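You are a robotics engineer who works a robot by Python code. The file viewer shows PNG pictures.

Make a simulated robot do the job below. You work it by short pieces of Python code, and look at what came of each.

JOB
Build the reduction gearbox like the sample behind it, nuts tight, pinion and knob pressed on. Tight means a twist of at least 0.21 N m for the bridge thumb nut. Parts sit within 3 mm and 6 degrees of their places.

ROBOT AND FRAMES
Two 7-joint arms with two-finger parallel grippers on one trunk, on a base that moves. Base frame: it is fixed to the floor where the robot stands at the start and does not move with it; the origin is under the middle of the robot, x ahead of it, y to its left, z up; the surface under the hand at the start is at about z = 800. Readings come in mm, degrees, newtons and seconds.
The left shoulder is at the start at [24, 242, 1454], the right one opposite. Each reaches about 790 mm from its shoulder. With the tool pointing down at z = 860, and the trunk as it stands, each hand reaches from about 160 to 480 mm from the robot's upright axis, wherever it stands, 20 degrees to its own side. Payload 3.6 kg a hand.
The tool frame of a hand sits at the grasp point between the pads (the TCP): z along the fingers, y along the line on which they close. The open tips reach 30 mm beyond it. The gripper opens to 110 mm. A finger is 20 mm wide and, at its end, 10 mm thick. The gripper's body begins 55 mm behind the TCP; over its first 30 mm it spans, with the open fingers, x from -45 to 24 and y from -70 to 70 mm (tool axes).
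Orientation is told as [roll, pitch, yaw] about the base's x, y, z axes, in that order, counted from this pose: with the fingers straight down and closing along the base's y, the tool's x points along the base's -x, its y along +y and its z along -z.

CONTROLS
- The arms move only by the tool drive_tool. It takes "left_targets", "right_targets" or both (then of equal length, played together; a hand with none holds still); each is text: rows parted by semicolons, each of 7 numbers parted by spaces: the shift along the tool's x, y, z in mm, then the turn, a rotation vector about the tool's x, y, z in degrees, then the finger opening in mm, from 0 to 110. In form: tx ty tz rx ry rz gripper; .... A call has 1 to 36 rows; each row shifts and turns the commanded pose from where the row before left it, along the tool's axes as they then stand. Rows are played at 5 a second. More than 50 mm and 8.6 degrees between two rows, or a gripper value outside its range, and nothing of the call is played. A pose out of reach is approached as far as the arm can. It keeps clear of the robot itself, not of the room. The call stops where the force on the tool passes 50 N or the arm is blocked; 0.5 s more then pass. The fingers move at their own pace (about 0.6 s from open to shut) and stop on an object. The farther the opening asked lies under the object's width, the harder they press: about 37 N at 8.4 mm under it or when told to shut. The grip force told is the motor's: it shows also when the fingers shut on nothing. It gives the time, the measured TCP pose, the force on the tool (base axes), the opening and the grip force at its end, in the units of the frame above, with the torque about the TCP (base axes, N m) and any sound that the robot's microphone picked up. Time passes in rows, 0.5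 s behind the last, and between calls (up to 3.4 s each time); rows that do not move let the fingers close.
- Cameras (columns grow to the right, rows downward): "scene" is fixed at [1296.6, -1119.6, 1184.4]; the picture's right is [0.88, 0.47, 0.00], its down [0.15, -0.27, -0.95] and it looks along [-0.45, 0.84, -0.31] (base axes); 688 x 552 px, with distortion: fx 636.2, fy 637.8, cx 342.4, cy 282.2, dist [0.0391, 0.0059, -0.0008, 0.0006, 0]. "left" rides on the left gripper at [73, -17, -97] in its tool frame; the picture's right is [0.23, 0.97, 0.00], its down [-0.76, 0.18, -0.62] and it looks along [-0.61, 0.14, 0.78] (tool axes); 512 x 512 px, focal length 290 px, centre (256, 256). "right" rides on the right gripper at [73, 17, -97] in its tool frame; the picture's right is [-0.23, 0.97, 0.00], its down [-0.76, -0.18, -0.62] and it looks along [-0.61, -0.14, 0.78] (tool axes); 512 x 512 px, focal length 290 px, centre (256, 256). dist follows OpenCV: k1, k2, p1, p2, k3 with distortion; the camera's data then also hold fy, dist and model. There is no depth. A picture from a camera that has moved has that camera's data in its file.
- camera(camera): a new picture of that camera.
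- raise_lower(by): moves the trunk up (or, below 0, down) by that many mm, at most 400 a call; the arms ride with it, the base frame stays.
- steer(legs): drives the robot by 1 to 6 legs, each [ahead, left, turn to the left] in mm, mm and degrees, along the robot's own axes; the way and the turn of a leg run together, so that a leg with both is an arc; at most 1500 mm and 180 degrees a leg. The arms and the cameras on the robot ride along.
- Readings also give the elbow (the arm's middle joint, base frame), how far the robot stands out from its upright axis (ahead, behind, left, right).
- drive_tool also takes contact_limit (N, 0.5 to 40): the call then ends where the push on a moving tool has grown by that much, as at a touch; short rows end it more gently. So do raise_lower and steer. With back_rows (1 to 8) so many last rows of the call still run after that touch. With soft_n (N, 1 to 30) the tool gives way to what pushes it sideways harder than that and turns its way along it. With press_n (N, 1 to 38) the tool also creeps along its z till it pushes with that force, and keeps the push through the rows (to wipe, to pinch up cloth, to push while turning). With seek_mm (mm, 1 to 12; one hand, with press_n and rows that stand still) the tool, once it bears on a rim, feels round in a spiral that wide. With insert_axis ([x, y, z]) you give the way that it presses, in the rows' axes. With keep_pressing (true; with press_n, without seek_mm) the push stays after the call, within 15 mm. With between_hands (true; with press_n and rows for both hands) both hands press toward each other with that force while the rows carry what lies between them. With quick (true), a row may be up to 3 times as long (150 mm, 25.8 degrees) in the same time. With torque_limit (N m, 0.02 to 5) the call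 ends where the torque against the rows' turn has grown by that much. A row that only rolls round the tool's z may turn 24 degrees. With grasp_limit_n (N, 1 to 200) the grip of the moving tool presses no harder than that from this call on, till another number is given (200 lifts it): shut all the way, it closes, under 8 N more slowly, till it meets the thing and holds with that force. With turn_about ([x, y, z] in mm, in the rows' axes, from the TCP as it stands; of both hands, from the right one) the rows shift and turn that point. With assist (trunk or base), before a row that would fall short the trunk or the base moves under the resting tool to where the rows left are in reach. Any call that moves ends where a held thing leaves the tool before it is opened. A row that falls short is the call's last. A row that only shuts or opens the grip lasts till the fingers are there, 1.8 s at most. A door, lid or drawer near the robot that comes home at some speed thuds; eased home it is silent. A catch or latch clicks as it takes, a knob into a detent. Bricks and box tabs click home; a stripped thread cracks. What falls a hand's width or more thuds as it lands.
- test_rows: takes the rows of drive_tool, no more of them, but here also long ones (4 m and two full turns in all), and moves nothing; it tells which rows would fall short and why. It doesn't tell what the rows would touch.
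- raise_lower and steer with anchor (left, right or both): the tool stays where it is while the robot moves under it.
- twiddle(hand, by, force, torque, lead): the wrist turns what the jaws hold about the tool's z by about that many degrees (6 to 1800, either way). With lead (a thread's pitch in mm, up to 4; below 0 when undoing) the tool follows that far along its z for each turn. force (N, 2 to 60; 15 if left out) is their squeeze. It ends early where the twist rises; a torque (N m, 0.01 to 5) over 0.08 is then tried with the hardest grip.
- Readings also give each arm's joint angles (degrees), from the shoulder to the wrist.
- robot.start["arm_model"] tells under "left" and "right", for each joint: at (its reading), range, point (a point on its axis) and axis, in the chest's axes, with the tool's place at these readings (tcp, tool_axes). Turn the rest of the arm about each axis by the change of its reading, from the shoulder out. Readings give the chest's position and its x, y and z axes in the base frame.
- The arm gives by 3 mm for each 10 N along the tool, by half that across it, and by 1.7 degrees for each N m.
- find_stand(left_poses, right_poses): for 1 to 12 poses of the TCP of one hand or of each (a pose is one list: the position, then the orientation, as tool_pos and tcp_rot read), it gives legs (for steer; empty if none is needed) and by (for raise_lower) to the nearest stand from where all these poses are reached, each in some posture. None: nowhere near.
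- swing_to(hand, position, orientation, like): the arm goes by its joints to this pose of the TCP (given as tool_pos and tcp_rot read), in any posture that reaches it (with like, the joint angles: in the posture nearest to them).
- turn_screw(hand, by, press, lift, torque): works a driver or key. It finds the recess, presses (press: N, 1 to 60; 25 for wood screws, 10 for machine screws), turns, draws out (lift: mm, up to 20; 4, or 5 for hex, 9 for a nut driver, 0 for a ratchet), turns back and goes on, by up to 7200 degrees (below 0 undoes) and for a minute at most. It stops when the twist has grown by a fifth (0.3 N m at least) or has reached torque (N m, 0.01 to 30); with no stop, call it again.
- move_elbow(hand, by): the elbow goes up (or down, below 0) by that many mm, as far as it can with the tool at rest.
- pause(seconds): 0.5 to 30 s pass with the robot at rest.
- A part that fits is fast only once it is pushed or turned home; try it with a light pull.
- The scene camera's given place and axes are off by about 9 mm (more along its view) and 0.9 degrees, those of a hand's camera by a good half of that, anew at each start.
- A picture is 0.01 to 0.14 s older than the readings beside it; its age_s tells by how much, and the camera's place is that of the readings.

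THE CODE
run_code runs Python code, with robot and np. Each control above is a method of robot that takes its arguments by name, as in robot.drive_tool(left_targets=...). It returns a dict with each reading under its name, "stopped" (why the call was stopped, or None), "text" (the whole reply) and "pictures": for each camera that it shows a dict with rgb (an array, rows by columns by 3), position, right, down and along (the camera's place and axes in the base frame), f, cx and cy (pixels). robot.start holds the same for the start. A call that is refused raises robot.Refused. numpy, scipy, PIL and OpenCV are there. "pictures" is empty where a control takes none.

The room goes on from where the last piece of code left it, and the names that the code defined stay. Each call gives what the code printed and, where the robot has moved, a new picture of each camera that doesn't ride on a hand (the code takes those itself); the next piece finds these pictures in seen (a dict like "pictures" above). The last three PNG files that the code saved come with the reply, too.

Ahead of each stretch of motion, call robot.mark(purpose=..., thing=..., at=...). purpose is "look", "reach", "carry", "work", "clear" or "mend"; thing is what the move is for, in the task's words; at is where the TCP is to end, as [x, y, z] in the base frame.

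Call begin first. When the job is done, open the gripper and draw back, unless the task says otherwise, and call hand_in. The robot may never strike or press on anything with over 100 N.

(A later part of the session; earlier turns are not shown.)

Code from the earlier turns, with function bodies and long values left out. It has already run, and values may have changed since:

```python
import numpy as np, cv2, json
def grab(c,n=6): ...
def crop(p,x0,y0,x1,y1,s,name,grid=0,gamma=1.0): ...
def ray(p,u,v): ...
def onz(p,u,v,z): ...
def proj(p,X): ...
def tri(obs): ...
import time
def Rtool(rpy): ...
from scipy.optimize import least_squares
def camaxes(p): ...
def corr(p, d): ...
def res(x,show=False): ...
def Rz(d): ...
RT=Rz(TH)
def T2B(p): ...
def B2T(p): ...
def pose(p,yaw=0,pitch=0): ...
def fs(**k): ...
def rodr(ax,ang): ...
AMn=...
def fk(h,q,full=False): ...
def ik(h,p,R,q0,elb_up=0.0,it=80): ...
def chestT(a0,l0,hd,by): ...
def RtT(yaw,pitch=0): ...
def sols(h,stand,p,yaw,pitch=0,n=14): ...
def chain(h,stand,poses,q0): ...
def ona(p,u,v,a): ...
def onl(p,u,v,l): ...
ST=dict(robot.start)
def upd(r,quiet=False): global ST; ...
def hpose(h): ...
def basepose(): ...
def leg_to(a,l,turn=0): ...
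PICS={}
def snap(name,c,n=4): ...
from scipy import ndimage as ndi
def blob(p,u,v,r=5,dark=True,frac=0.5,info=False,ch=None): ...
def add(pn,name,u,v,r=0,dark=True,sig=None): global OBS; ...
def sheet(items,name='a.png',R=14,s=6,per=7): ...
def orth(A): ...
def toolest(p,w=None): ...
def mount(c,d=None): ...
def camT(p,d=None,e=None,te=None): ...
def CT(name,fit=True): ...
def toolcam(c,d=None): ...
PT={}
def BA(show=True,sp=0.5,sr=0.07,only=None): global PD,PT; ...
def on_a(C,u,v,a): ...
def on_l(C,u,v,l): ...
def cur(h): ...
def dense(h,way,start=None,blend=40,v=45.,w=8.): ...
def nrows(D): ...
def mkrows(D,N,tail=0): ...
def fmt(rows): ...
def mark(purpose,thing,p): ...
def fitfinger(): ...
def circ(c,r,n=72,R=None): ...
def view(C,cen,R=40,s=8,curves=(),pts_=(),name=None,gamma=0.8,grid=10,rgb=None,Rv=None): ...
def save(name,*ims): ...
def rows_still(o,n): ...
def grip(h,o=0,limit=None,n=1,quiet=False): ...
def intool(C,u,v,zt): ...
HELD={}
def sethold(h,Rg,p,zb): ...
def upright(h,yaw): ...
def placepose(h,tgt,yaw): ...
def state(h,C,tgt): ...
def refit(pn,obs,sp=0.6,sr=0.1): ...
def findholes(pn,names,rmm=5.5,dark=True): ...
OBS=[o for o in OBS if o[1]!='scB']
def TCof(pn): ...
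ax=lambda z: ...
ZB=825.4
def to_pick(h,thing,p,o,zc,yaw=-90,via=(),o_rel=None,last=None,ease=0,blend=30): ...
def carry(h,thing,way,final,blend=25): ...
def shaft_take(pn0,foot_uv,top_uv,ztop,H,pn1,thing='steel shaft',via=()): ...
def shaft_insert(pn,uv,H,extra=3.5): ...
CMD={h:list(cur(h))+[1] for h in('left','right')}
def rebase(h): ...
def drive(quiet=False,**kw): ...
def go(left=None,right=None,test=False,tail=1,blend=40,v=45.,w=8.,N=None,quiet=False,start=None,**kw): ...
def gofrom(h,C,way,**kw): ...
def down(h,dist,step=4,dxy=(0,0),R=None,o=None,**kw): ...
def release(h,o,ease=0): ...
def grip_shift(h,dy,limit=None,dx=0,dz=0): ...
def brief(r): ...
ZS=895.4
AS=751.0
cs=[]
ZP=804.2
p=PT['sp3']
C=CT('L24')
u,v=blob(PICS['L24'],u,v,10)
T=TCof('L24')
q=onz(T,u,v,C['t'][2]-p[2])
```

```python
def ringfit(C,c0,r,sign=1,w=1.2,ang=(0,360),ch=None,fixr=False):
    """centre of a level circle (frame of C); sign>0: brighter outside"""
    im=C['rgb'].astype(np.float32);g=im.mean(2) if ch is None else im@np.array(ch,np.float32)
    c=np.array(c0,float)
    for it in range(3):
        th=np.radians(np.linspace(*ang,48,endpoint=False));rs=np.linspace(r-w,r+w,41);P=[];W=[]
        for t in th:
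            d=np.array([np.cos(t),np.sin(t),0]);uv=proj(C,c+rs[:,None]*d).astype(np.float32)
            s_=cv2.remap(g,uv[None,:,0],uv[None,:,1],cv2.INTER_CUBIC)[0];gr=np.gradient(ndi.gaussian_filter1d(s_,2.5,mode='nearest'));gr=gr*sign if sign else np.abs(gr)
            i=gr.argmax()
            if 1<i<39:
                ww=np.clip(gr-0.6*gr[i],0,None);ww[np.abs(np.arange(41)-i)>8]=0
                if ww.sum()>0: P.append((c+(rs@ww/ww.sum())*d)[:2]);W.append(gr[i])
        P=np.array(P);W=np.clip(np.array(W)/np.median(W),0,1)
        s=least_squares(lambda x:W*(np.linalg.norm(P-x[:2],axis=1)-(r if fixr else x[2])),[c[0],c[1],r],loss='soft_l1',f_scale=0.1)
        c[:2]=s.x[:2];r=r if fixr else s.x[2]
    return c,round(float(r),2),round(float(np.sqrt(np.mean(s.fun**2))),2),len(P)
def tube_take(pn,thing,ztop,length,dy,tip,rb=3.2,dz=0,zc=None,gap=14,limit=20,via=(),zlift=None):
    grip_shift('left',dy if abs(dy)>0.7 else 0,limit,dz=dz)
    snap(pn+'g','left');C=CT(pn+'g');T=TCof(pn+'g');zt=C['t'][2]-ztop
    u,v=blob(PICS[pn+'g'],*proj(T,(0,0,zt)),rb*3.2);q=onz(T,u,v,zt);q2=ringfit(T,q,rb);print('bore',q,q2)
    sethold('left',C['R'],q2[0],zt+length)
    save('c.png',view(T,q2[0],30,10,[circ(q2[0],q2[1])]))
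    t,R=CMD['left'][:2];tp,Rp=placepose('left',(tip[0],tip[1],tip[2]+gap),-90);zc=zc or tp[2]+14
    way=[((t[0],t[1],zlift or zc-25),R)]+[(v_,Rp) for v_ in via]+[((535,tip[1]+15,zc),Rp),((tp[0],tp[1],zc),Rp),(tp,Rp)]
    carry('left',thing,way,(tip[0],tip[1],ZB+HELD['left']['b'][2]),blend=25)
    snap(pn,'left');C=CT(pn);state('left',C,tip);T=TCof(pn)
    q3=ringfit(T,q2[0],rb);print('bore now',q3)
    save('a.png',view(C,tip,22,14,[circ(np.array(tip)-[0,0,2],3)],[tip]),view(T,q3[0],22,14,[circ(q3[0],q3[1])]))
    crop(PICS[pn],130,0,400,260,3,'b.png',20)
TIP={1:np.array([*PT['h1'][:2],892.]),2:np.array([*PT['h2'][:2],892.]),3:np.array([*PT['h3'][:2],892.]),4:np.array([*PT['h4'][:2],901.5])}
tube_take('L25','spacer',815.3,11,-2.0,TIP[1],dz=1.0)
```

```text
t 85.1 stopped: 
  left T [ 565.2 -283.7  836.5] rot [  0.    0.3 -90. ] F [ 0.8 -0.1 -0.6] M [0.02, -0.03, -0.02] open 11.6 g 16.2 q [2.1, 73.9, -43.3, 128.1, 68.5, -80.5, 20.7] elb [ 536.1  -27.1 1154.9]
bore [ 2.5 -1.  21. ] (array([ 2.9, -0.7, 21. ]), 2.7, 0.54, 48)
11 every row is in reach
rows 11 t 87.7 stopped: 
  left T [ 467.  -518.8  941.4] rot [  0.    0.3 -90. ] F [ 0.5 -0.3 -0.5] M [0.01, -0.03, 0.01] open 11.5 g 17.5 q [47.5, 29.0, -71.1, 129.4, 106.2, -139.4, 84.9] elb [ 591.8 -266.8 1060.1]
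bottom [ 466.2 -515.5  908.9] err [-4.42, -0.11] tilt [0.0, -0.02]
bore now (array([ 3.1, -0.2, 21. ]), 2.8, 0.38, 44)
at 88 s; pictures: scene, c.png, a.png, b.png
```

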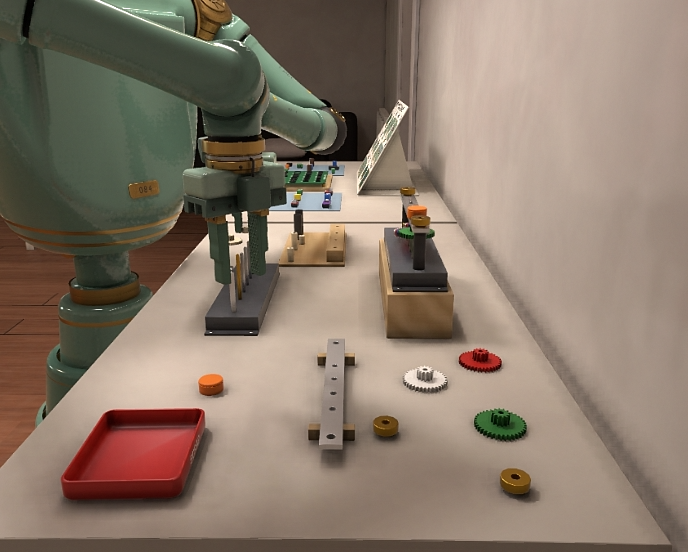

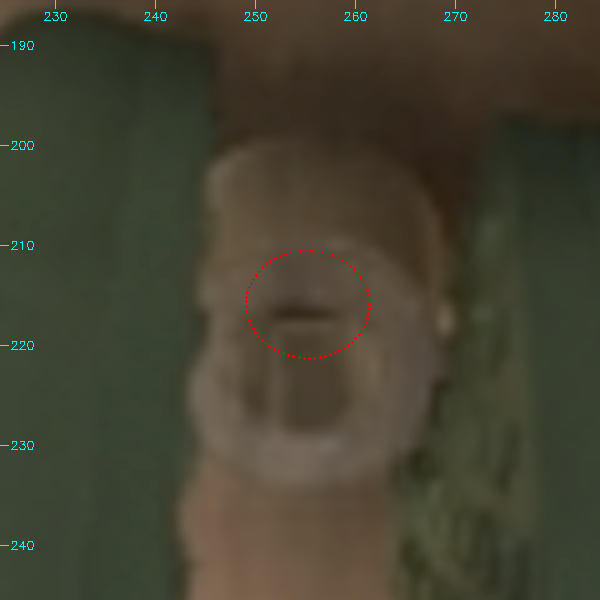

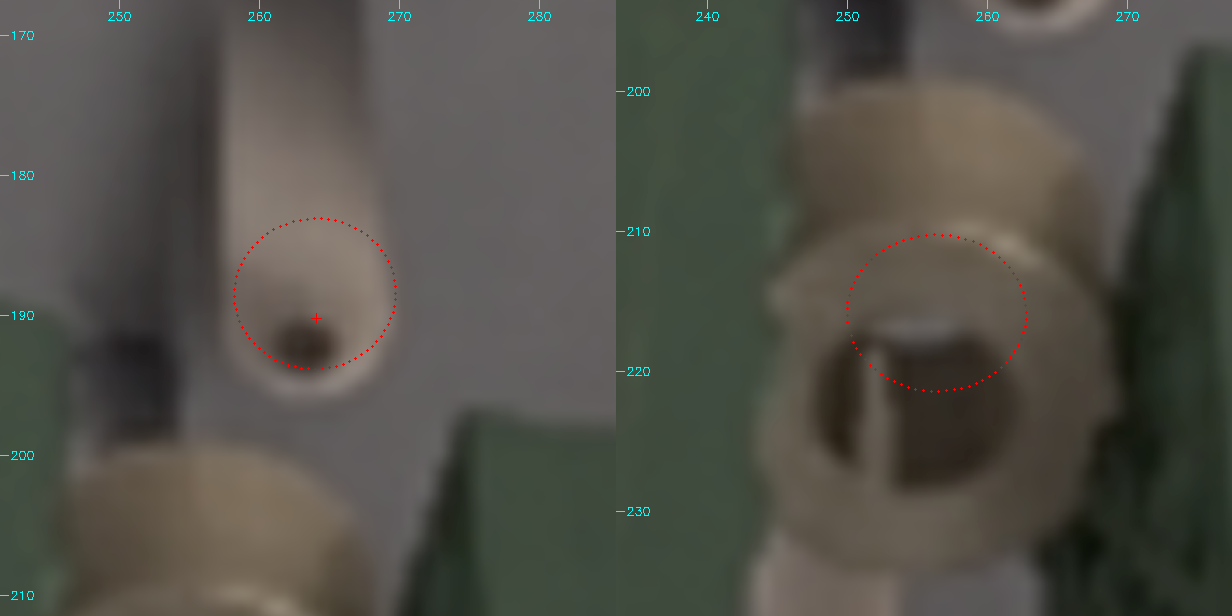

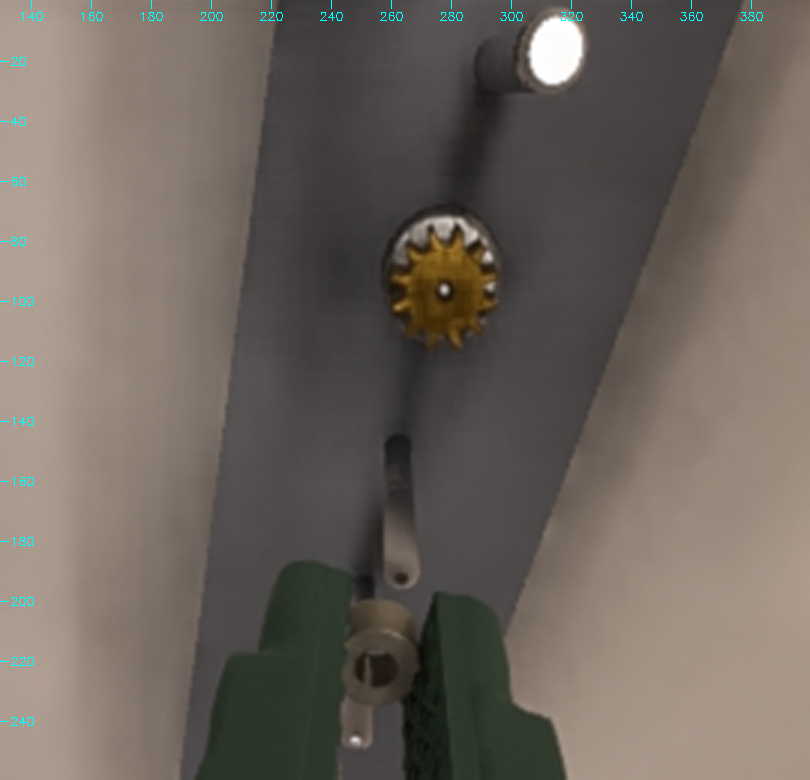

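```python
n0=len(OBS)
add('L25','t1',263.2,192.1,4);add('L25','st1',314.5,16.5,14,False);add('L25','mtip',277.8,96.2,3,False);add('L25','t2',248.3,246.5,3.5,False)
add('L19','t1',279.2,139.6,sig=0.4);add('L19','mtip',296.2,25,3.5,False);add('L19','h2',259.4,162.2,sig=0.4)
add('L19i','t1',277.2,161.7,sig=0.4)
add('L23','t1',313.2,18.3,6,False);add('L23','t2',281.6,131.7,sig=0.4);add('L23','h3',259.5,158,sig=0.4)
add('L21','t2',309,10.3,6,False);add('L21','h3',272.2,92.5,9);add('L21','h4',257.7,151.6,sig=0.4)
add('L23i','t1',322.5,8.5,sig=0.5);add('L23i','t2',281.2,153.2,sig=0.4)
add('L15','mtip',269.8,99,2.5,False)
sheet(OBS[n0:],'b.png',per=6,s=7)
t0=time.time();BA(False);print(time.time()-t0,{n:PT[n] for n in('t1','t2','h1','h2','h3','h4','mtip','st1','st2')})
```

```text
cost 36.1 {'left': [0.52, 0.76, 10.64, 0.34, -0.02, -0.56], 'right': [4.32, -3.27, -5.03, -0.37, 0.17, 0.19], 'scene': [0.61, 3.62, -0.5, -0.69, 0.46, 0.31]}
5.661638021469116 {'t1': array([ 470.1, -515.3,  894.5]), 't2': array([ 470.5, -551.4,  893.2]), 'h1': array([ 470.6, -515.3,  825.1]), 'h2': array([ 470.7, -551.3,  825.1]), 'h3': array([ 470.7, -587. ,  825.4]), 'h4': array([ 470.7, -622.9,  825.4]), 'mtip': array([ 470.2, -479.2,  842.1]), 'st1': array([ 470.5, -444.4,  898.3]), 'st2': array([ 471. , -679.2,  898.1])}
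at 88 s; pictures: b.png
```

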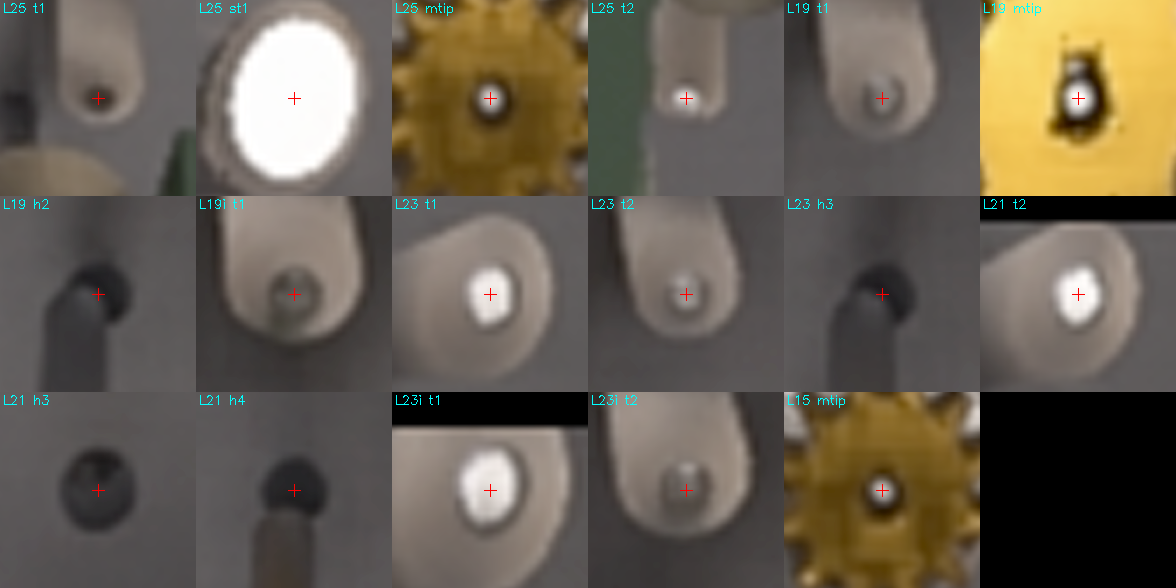

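```python
def tube_on(pn,bore_uv,length,tipw,zend,h='left',limit=5,extra=3,step=5,pg=None):
    C=CT(pn);T=TCof(pn);Cg=CT(pg or pn+'g');zt=HELD[h]['b'][2]-length
    q=onz(T,*bore_uv,zt);print('bore in tool',q);sethold(h,Cg['R'],q,zt+length)
    tw=onz(C,*tipw[:2],tipw[2]);b=state(h,C,tw);print('tip seen at',tw)
    r=down(h,b[2]-zend+extra,step,dxy=tw[:2]-b[:2],contact_limit=limit)
    snap(pn+'i',h);C=CT(pn+'i');return state(h,C,tw)
b=tube_on('L25',(254.8,222.3),11,(263.2,192.1,894.2),ZB)
crop(PICS['L25i'],130,60,400,330,3,'a.png',20,0.7);
```

```text
bore in tool [-0.2 -0.2 21. ]
bottom [ 466.7 -518.5  908.9] err [-3.44, -3.13] tilt [0.0, -0.01]
tip seen at [ 470.2 -515.4  894.2]
t 92.3 stopped: stopped in row 19 (left hand): the force on the tool changed by as much as was asked; the 
  left T [ 470.3 -516.3  857.5] rot [ -0.4   0.2 -90.2] F [-3.8  0.9  2.2] M [0.02, 0.08, 0.0] open 11.5 g 18.2 q [31.2, 28.0, -65.4, 119.2, 82.5, -128.3, 62.3] elb [ 535.7 -239.9 1009.1]
bottom [ 470.7 -515.6  824.8] err [0.53, -0.24] tilt [-0.38, 0.01]
at 92 s; pictures: scene, a.png
```

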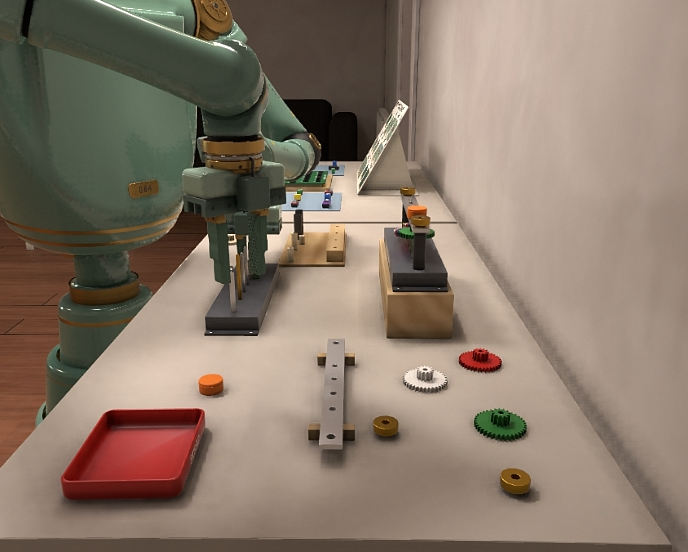

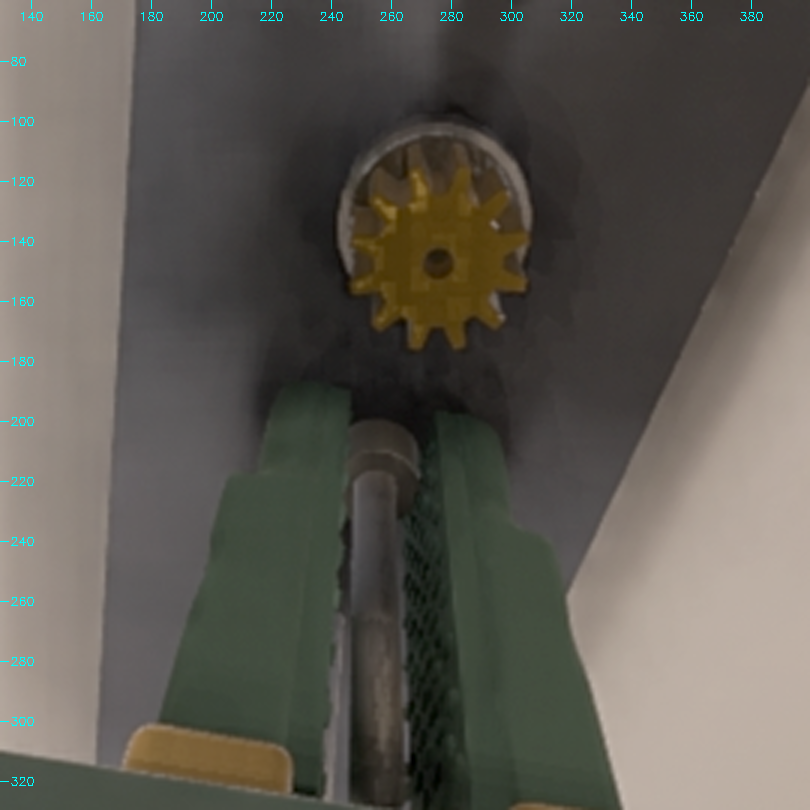

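```python
save('a.png',view(CT('L10'),(135,71),12,14),view(CT('L1'),(358,181),12,14),view(CT('R0'),(366,252),12,14))
save('b.png',view(CT('L1'),(443,162),20,12),view(CT('L0'),(144,243),20,12))
print(tri([(CT('L10'),133.8,71.7),(CT('L1'),358.7,182),(CT('R0'),367,253.3)]))
print(tri([(CT('L1'),440.5,156),(CT('L0'),140.5,237)]))
print(onz(CT('L0'),195.6,247.8,864),PT['blackA'])
```

```text
(array([ 525.6, -300. ,  810.9]), [0.32, 0.2, 0.15])
(array([ 525.3, -211.8,  812.4]), [0.47, 0.47])
[ 524.2 -123.8  864. ] [ 524.7 -167.7  864.1]
at 92 s; pictures: a.png, b.png
```

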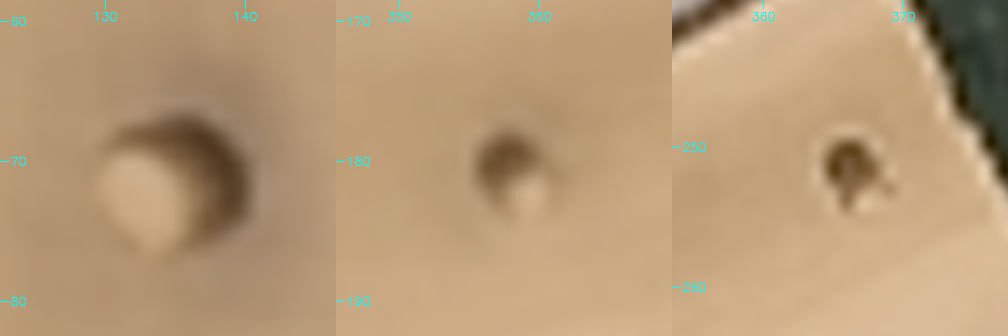

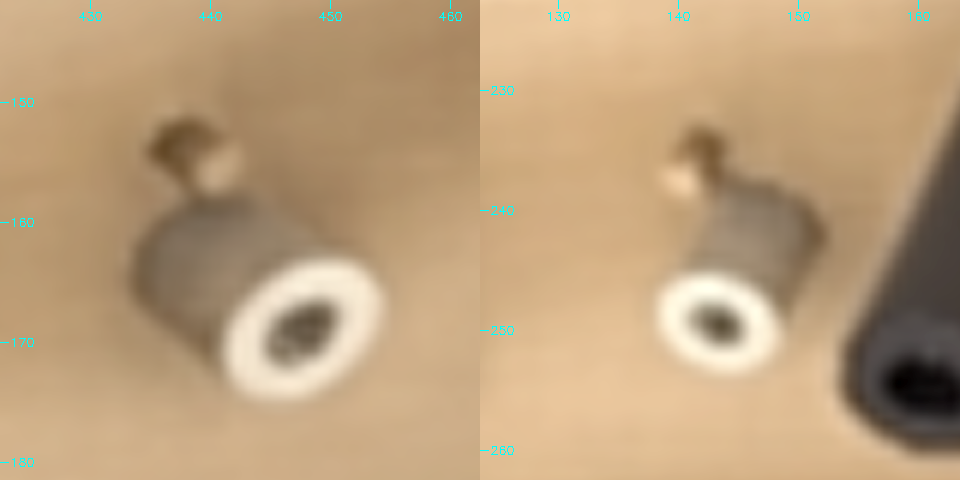

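```python
def look_pick(pn,p,r=6.2,zb=ZP,h='left'):
    snap(pn,h);C=CT(pn);T=TCof(pn);print('tool',C['t'],'predicted in tool',C['R'].T@(p-C['t']))
    save('a.png',view(C,p,32,12,[circ(p,r)],[p],gamma=0.6));return C,T
p=PT['sp4']
to_pick('left','spacer',(p[0],p[1],847),24,945,o_rel=22,last='spacer',blend=22)
C,T=look_pick('L26',p)
```

```text
13 left hand would fall short: row 6, 7, 8, 9, 10 (row 6: joint 4 at its end (1 is at the shoulder); short by 32.0 mm and 0.0 degrees; another posture of the arm reaches the last pose; with assist the robot looks for a place from which the rows are in reach)
Traceback (most recent call last):
  File "code63", line 6, in <module>
    to_pick('left','spacer',(p[0],p[1],847),24,945,o_rel=22,last='spacer',blend=22)
    ~~~~~~~^^^^^^^^^^^^^^^^^^^^^^^^^^^^^^^^^^^^^^^^^^^^^^^^^^^^^^^^^^^^^^^^^^^^^^^^
  File "code48", line 10, in to_pick
    assert 'every row' in r['text']
           ^^^^^^^^^^^^^^^^^^^^^^^^
AssertionError
at 94 s; pictures: scene
```

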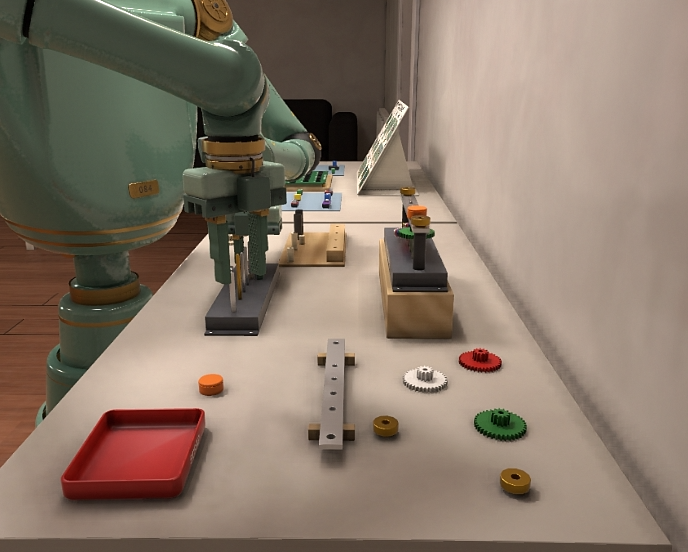

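```python
def shoulder(h):
    A=RT.T@np.array(ST['chest axes']).T;return B2T(ST['chest position'])+A@AMn[h]['pt'][1]
for j4 in(144,140,135,10,2):
    P_=fk('left',[10,50,-30,j4,90,-100,0],True)[2];print(j4,np.linalg.norm(P_[5]-P_[1]))
SH=shoulder('left');print(SH)
def wd(p,h='left'): return round(float(np.linalg.norm(np.array(p)+[0,0,190]-shoulder(h))))
t,R=CMD['left'][:2];p=PT['sp4']
way=[((t[0],t[1],942),R,22),((570,-470,942),-90,24),((610,-290,915),-90,24),((575,-212,882),-90,24),((p[0],p[1],873),-90,24),((p[0],p[1],847),-90,24)]
print([wd(w[0]) for w in way]);go(left=way,test=True,blend=22);
for z in(875,890,900,910): print(z,wd((524.7,-167.7,z)),wd((524.2,-123.8,z)),wd((525.3,-256,z)),wd((525.3,-344,z)))
```

```text
144 241.94724435730515
140 260.9826830144651
135 284.34680332452814
10 602.7634162364685
2 600.885666664604
[ 354.6 -260.4 1261.5]
[309, 327, 301, 295, 275, 294]
14 every row is in reach
875 276 293 260 273
890 265 284 249 263
900 259 277 242 256
910 252 271 235 249
at 94 s; pictures: scene
```

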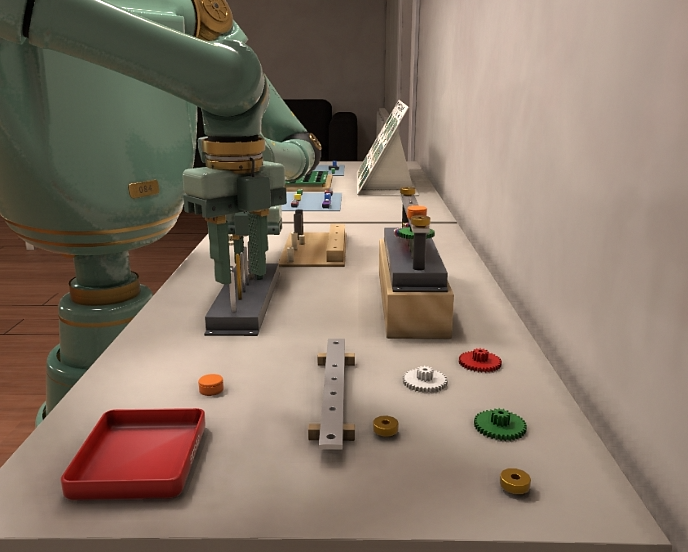

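```python
mark('clear','spacer',(470.5,-515.5,938))
r=upd(robot.raise_lower(by=80));rebase('left');rebase('right');print(shoulder('left'))
mark('reach','spacer',(p[0],p[1],847))
way=[((500,-500,948),-90,24),((560,-400,940),-90,24),((p[0],p[1],905),-90,24),((p[0],p[1],847),-90,24)]
print([wd(w[0]) for w in way]);r=go(left=way,test=True,blend=30);assert 'every row' in r['text']
go(left=way,blend=30)
C,T=look_pick('L26',p)
```

```text
t 95.3 stopped: 
  left T [ 473.4 -515.7  935.9] rot [  0.2   0.3 -90.1] F [-0.7 -0.4  0. ] M [-0.01, -0.02, 0.02] open 22.5 g 0.0 q [47.2, 31.5, -84.3, 116.4, 82.9, -110.1, 62.7] elb [ 582.3 -249.9 1147.9]
[ 341.2 -250.8 1343.8]
[360, 340, 320, 367]
11 every row is in reach
rows 11 t 97.8 stopped: 
  left T [ 533.8 -207.7  848.6] rot [ -0.3  -0.2 -90. ] F [0.3 0.3 0.8] M [0.01, 0.02, 0.01] open 23.6 g 0.1 q [20.8, 78.8, -83.8, 116.9, 50.2, -51.7, 18.8] elb [ 536.3  -22.1 1261.5]
tool [ 534.5 -207.6  848.7] predicted in tool [-2.1  3.3 24.2]
at 98 s; pictures: scene, a.png
```

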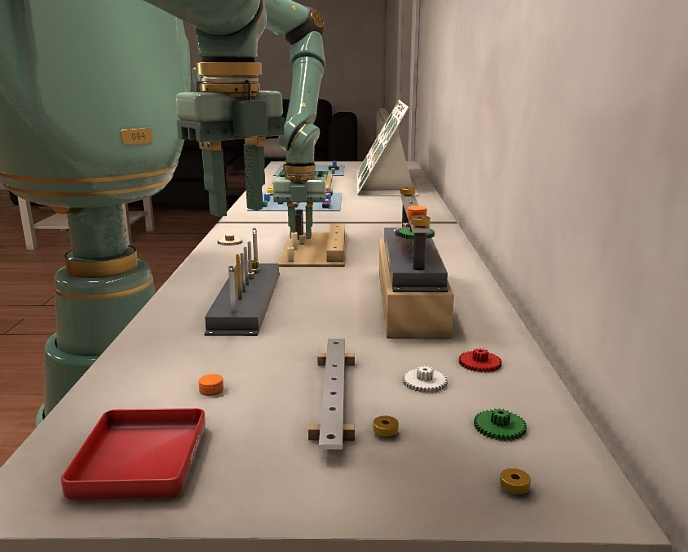

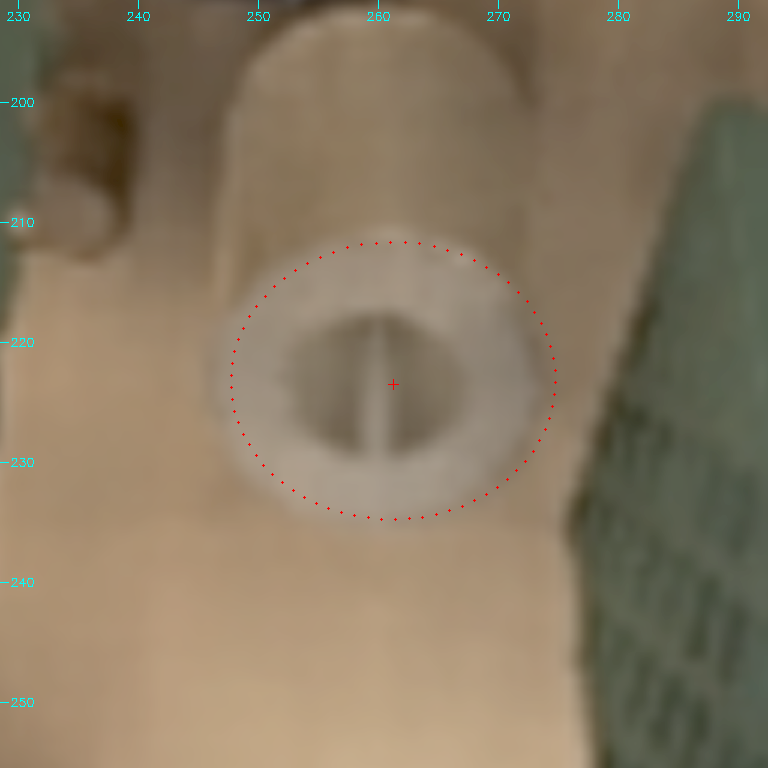

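```python
def tube_take(pn0,uv,pn,thing,ztop,length,tip,ztcp=None,zc=None,gap=14,limit=20,via=(),zlift=None,rb=3.2):
    C=CT(pn0);T=TCof(pn0);q=onz(T,*uv,C['t'][2]-ztop);print('in tool',q)
    dz=0 if ztcp is None or abs(C['t'][2]-ztcp)<1.2 else C['t'][2]-ztcp
    dx=q[0] if abs(q[0])>2 else 0
    grip_shift('left',q[1] if abs(q[1])>0.7 or dx or dz else 0,limit,dx=dx,dz=dz)
    snap(pn+'g','left');C=CT(pn+'g');T=TCof(pn+'g');zt=C['t'][2]-ztop
    assert ST['left_opening']>8
    q=np.array([q[0]-dx,0,zt]);sethold('left',C['R'],q,zt+length)
    t,R=CMD['left'][:2];tp,Rp=placepose('left',(tip[0],tip[1],tip[2]+gap),-90);zc=zc or tp[2]+14
    way=[((t[0],t[1],zlift or t[2]+45),R)]+[(v_,Rp) for v_ in via]+[((535,tip[1]+25,zc),Rp),((tp[0],tp[1],zc),Rp),(tp,Rp)]
    carry('left',thing,way,(tip[0],tip[1],ZB+HELD['left']['b'][2]),blend=25)
    snap(pn,'left');C=CT(pn);state('left',C,tip);T=TCof(pn)
    save('a.png',view(C,tip,20,15,[circ(np.array(tip),1.15)],gamma=0.7),view(T,q,20,15,[circ(q,rb)],gamma=0.7))
    crop(PICS[pn],130,0,400,260,3,'b.png',20)
for k in(1,2,3): TIP[k][2]=893.8
TIP[4][2]=903.8
tube_take('L26',(259.9,223.7),'L27','spacer',824.3,20,TIP[2],ztcp=846.5)
```

```text
in tool [-2.4  2.7 24.4]
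t 98.9 stopped: 
  left T [ 538.6 -211.3  846.8] rot [ -0.4  -0.1 -90.2] F [-0.6  0.1  2.1] M [-0.01, 0.05, -0.01] open 12.3 g 12.8 q [21.4, 78.0, -83.5, 115.9, 51.5, -52.1, 17.9] elb [ 537.8  -22.3 1257.5]
12 every row is in reach
rows 12 t 102.0 stopped: 
  left T [ 472.  -553.3  946.6] rot [ -0.4  -0.1 -90. ] F [ 0.2  0.6 -0.4] M [-0.0, -0.04, -0.03] open 12.0 g 20.3 q [50.6, 25.7, -84.1, 111.1, 86.6, -110.7, 63.2] elb [ 584.1 -287.  1150.6]
bottom [ 471.2 -553.   904.7] err [0.52, -1.5] tilt [0.02, -0.03]
at 102 s; pictures: scene, a.png, b.png
```

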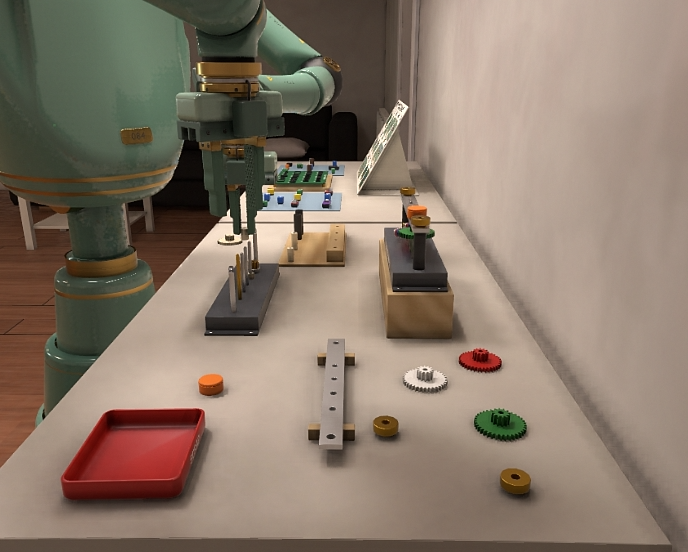

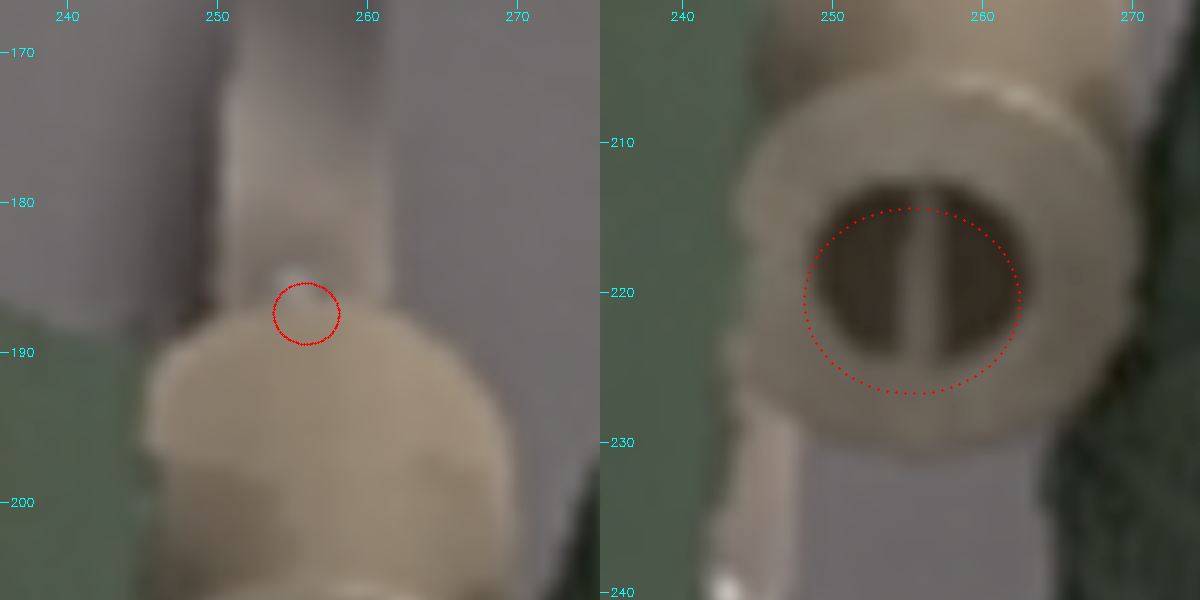

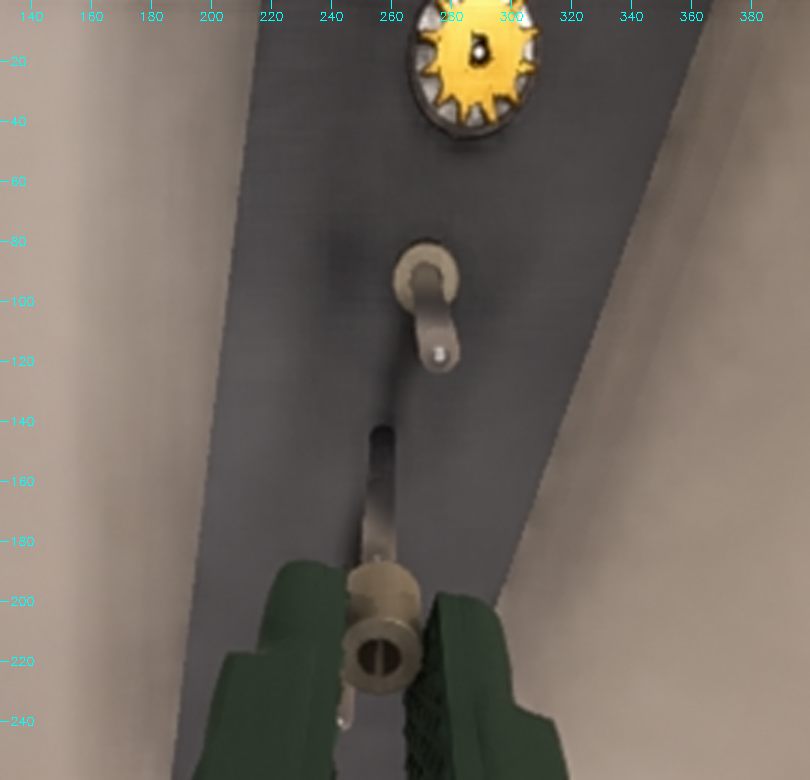

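```python
C=refit('L27',[('mtip',np.array(blob(PICS['L27'],289.3,17,3,False))),('t1',np.array((275.8,117.9)))]);print(proj(C,PT['t2']))
b=tube_on('L27',(255.9,218.6),20,(255.7,186.3,893.6),ZB)
crop(PICS['L27i'],130,60,400,330,3,'a.png',20,0.7);
```

```text
L27 pose corr [-0.73, 0.3, -2.06, -0.1, -0.14, -0.08] res px [1.1, 0.7, -1.1, -0.9]
[256.6 188.9]
bore in tool [ 1.1  0.  22.1]
bottom [ 470.6 -551.7  902.7] err [0.95, -1.82] tilt [0.16, -0.13]
tip seen at [ 469.6 -549.9  893.6]
t 106.5 stopped: stopped in row 18 (left hand): the force on the tool changed by as much as was asked; the 
  left T [ 470.  -550.4  868.3] rot [ -0.4  -0.3 -90. ] F [-0.4 -3.4  0.1] M [-0.13, -0.0, 0.01] open 12.0 g 20.0 q [42.7, 23.7, -85.2, 99.5, 72.8, -98.3, 51.5] elb [ 559.4 -280.9 1120.9]
bottom [ 469.9 -550.   825.9] err [0.32, -0.15] tilt [-0.01, -0.17]
at 107 s; pictures: scene, a.png
```

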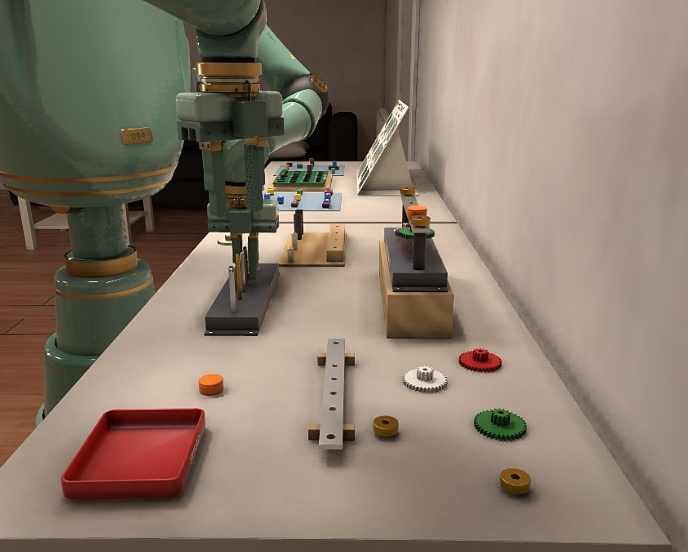

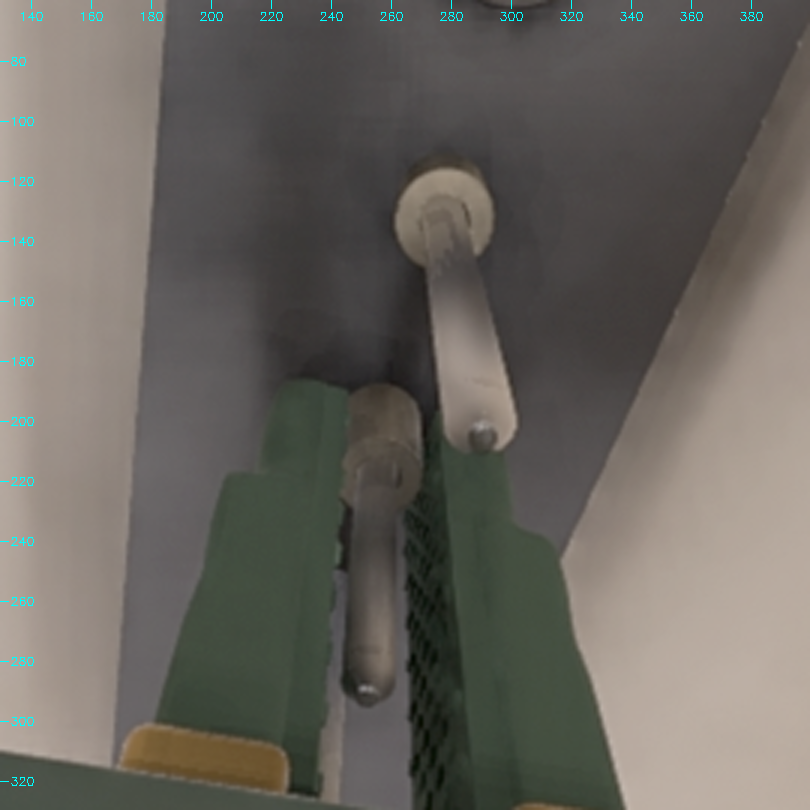

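```python
def next_pick(thing,p,ztcp,o,o_rel,last,zc=945,via=(),zapp=None,h='left',yaw=-90,blend=25):
    t,R=CMD[h][:2];mark('clear',last,(t[0],t[1],zc));release(h,o_rel);t,R=CMD[h][:2]
    mark('reach',thing,(p[0],p[1],ztcp))
    way=[((t[0],t[1],zc),R,o_rel)]+[(v,yaw,o) for v in via]+[((p[0],p[1],zapp or ztcp+50),yaw,o),((p[0],p[1],ztcp),yaw,o)]
    r=go(**{h:way},test=True,blend=blend);assert 'every row' in r['text']
    return go(**{h:way},blend=blend)
p=PT['sp1']
next_pick('spacer',p,849,24,22,'spacer',zc=950,via=[(535,-500,945)])
C,T=look_pick('L28',p)
```

```text
10 every row is in reach
rows 10 t 109.8 stopped: 
  left T [ 523.1 -345.2  848.5] rot [  0.2   0.  -90. ] F [-0.6  0.6  0.5] M [-0.0, -0.01, 0.02] open 24.3 g 0.0 q [30.3, 58.8, -83.0, 116.3, 59.3, -77.1, 33.8] elb [ 555.7  -95.  1181.7]
tool [ 523.4 -345.4  848.8] predicted in tool [ 1.4  2.  15.5]
at 110 s; pictures: scene, a.png
```

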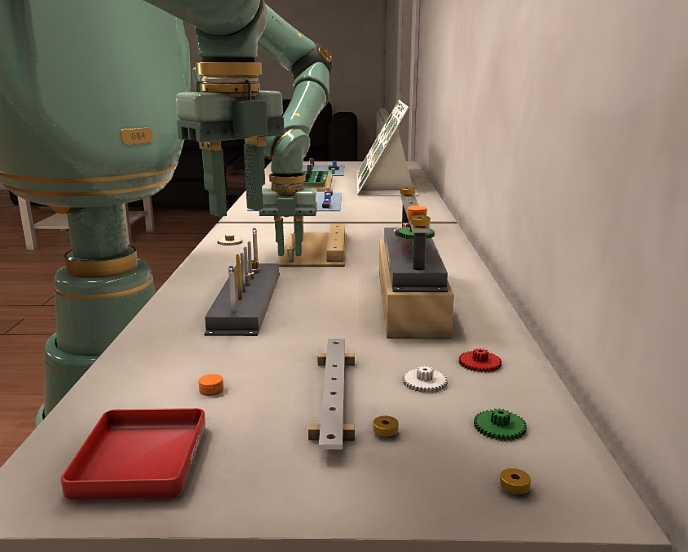

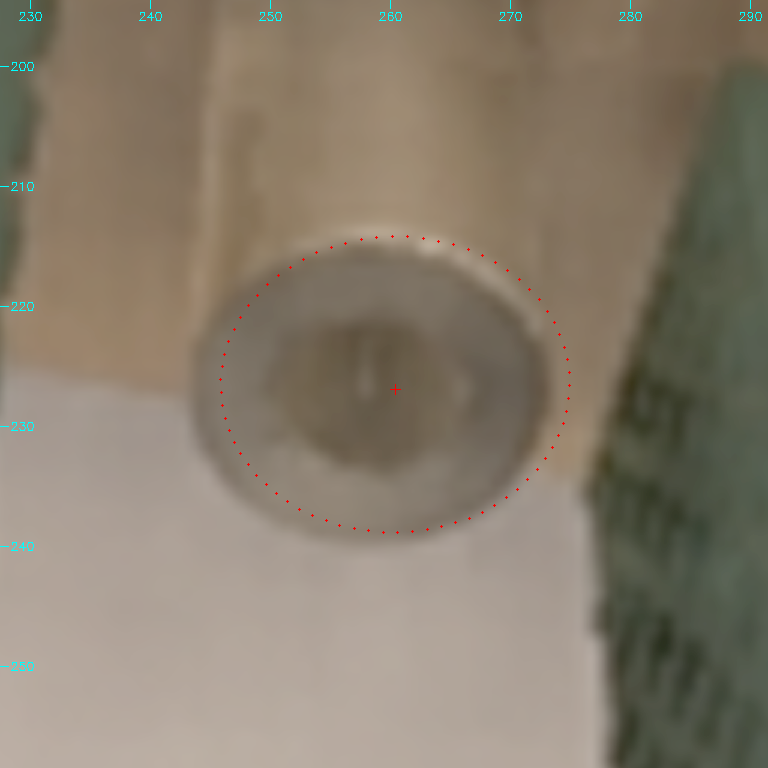

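```python
tube_take('L28',(258.3,227.3),'L29','spacer',833.3,29,TIP[3],gap=17)
```

```text
in tool [ 1.   1.1 15.5]
t 111.2 stopped: 
  left T [ 524.3 -344.3  849.4] rot [  0.2   0.  -90. ] F [ 0.2 -0.5  1. ] M [0.06, 0.01, 0.0] open 12.1 g 20.6 q [30.5, 58.9, -82.9, 116.3, 59.5, -77.0, 33.6] elb [ 559.4  -91.6 1180.3]
10 every row is in reach
rows 10 t 113.6 stopped: 
  left T [ 472.  -590.2  956.3] rot [  0.1   0.1 -90. ] F [ 0.8 -0.5  0.1] M [0.0, 0.0, 0.02] open 12.1 g 20.4 q [54.3, 19.6, -84.5, 104.8, 89.5, -111.4, 63.7] elb [ 583.9 -324.  1160. ]
bottom [ 471.9 -588.9  911.4] err [1.21, -1.65] tilt [-0.05, 0.13]
at 114 s; pictures: scene, a.png, b.png
```

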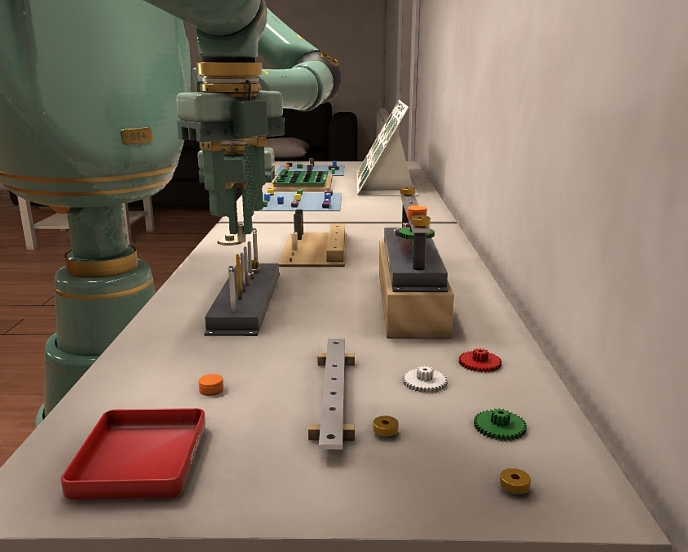

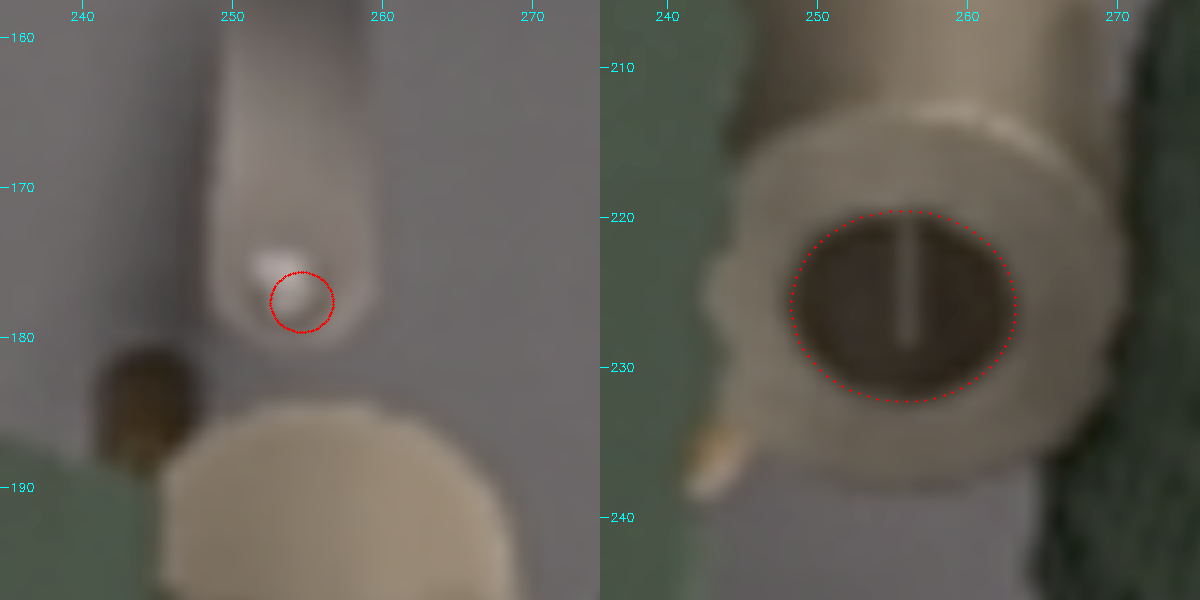

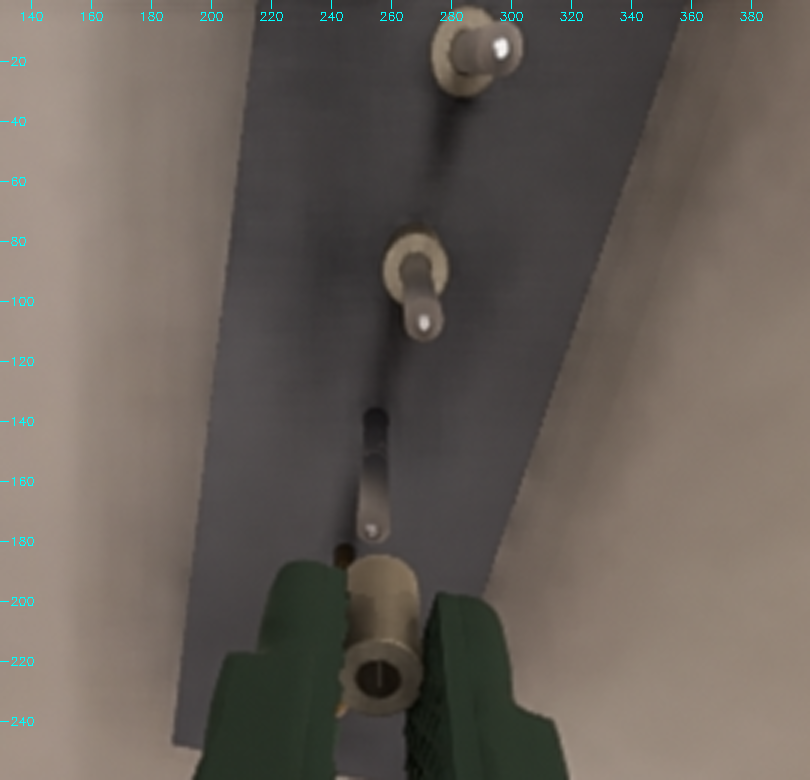

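```python
b=tube_on('L29',(255.8,225.8),29,(253.8,176.4,893.6),ZB)
crop(PICS['L29i'],130,60,400,330,2,'b.png',20,0.7);
if b[2]<828:
    p=PT['sp2']
    next_pick('spacer',p,856,24,22,'spacer',zc=950,via=[(540,-560,948)])
    C,T=look_pick('L30',p)
```

```text
bore in tool [ 1.1 -0.  16.1]
bottom [ 471.9 -588.8  911.4] err [1.81, -2.05] tilt [-0.05, 0.13]
tip seen at [ 470.  -586.7  893.6]
t 117.8 stopped: 
  left T [ 470.6 -586.8  870.3] rot [  0.1  -0.1 -90. ] F [-0.  -0.7  0.4] M [-0.07, 0.01, 0.04] open 12.1 g 20.7 q [45.5, 17.5, -86.0, 92.5, 74.5, -98.2, 51.1] elb [ 549.9 -314.8 1121.8]
bottom [ 469.9 -585.4  824.7] err [-0.13, 1.37] tilt [-0.11, -0.08]
13 every row is in reach
rows 13 t 121.4 stopped: 
  left T [ 523.4 -256.3  857.1] rot [  0.1  -0.1 -90.1] F [0.5 0.4 0.7] M [-0.01, 0.0, 0.0] open 24.0 g 0.1 q [24.1, 73.3, -83.5, 120.6, 52.1, -63.0, 26.7] elb [ 545.7  -39.3 1235.1]
tool [ 523.8 -256.4  857.2] predicted in tool [ 0.5  1.5 14.9]
at 121 s; pictures: scene, b.png, a.png
```

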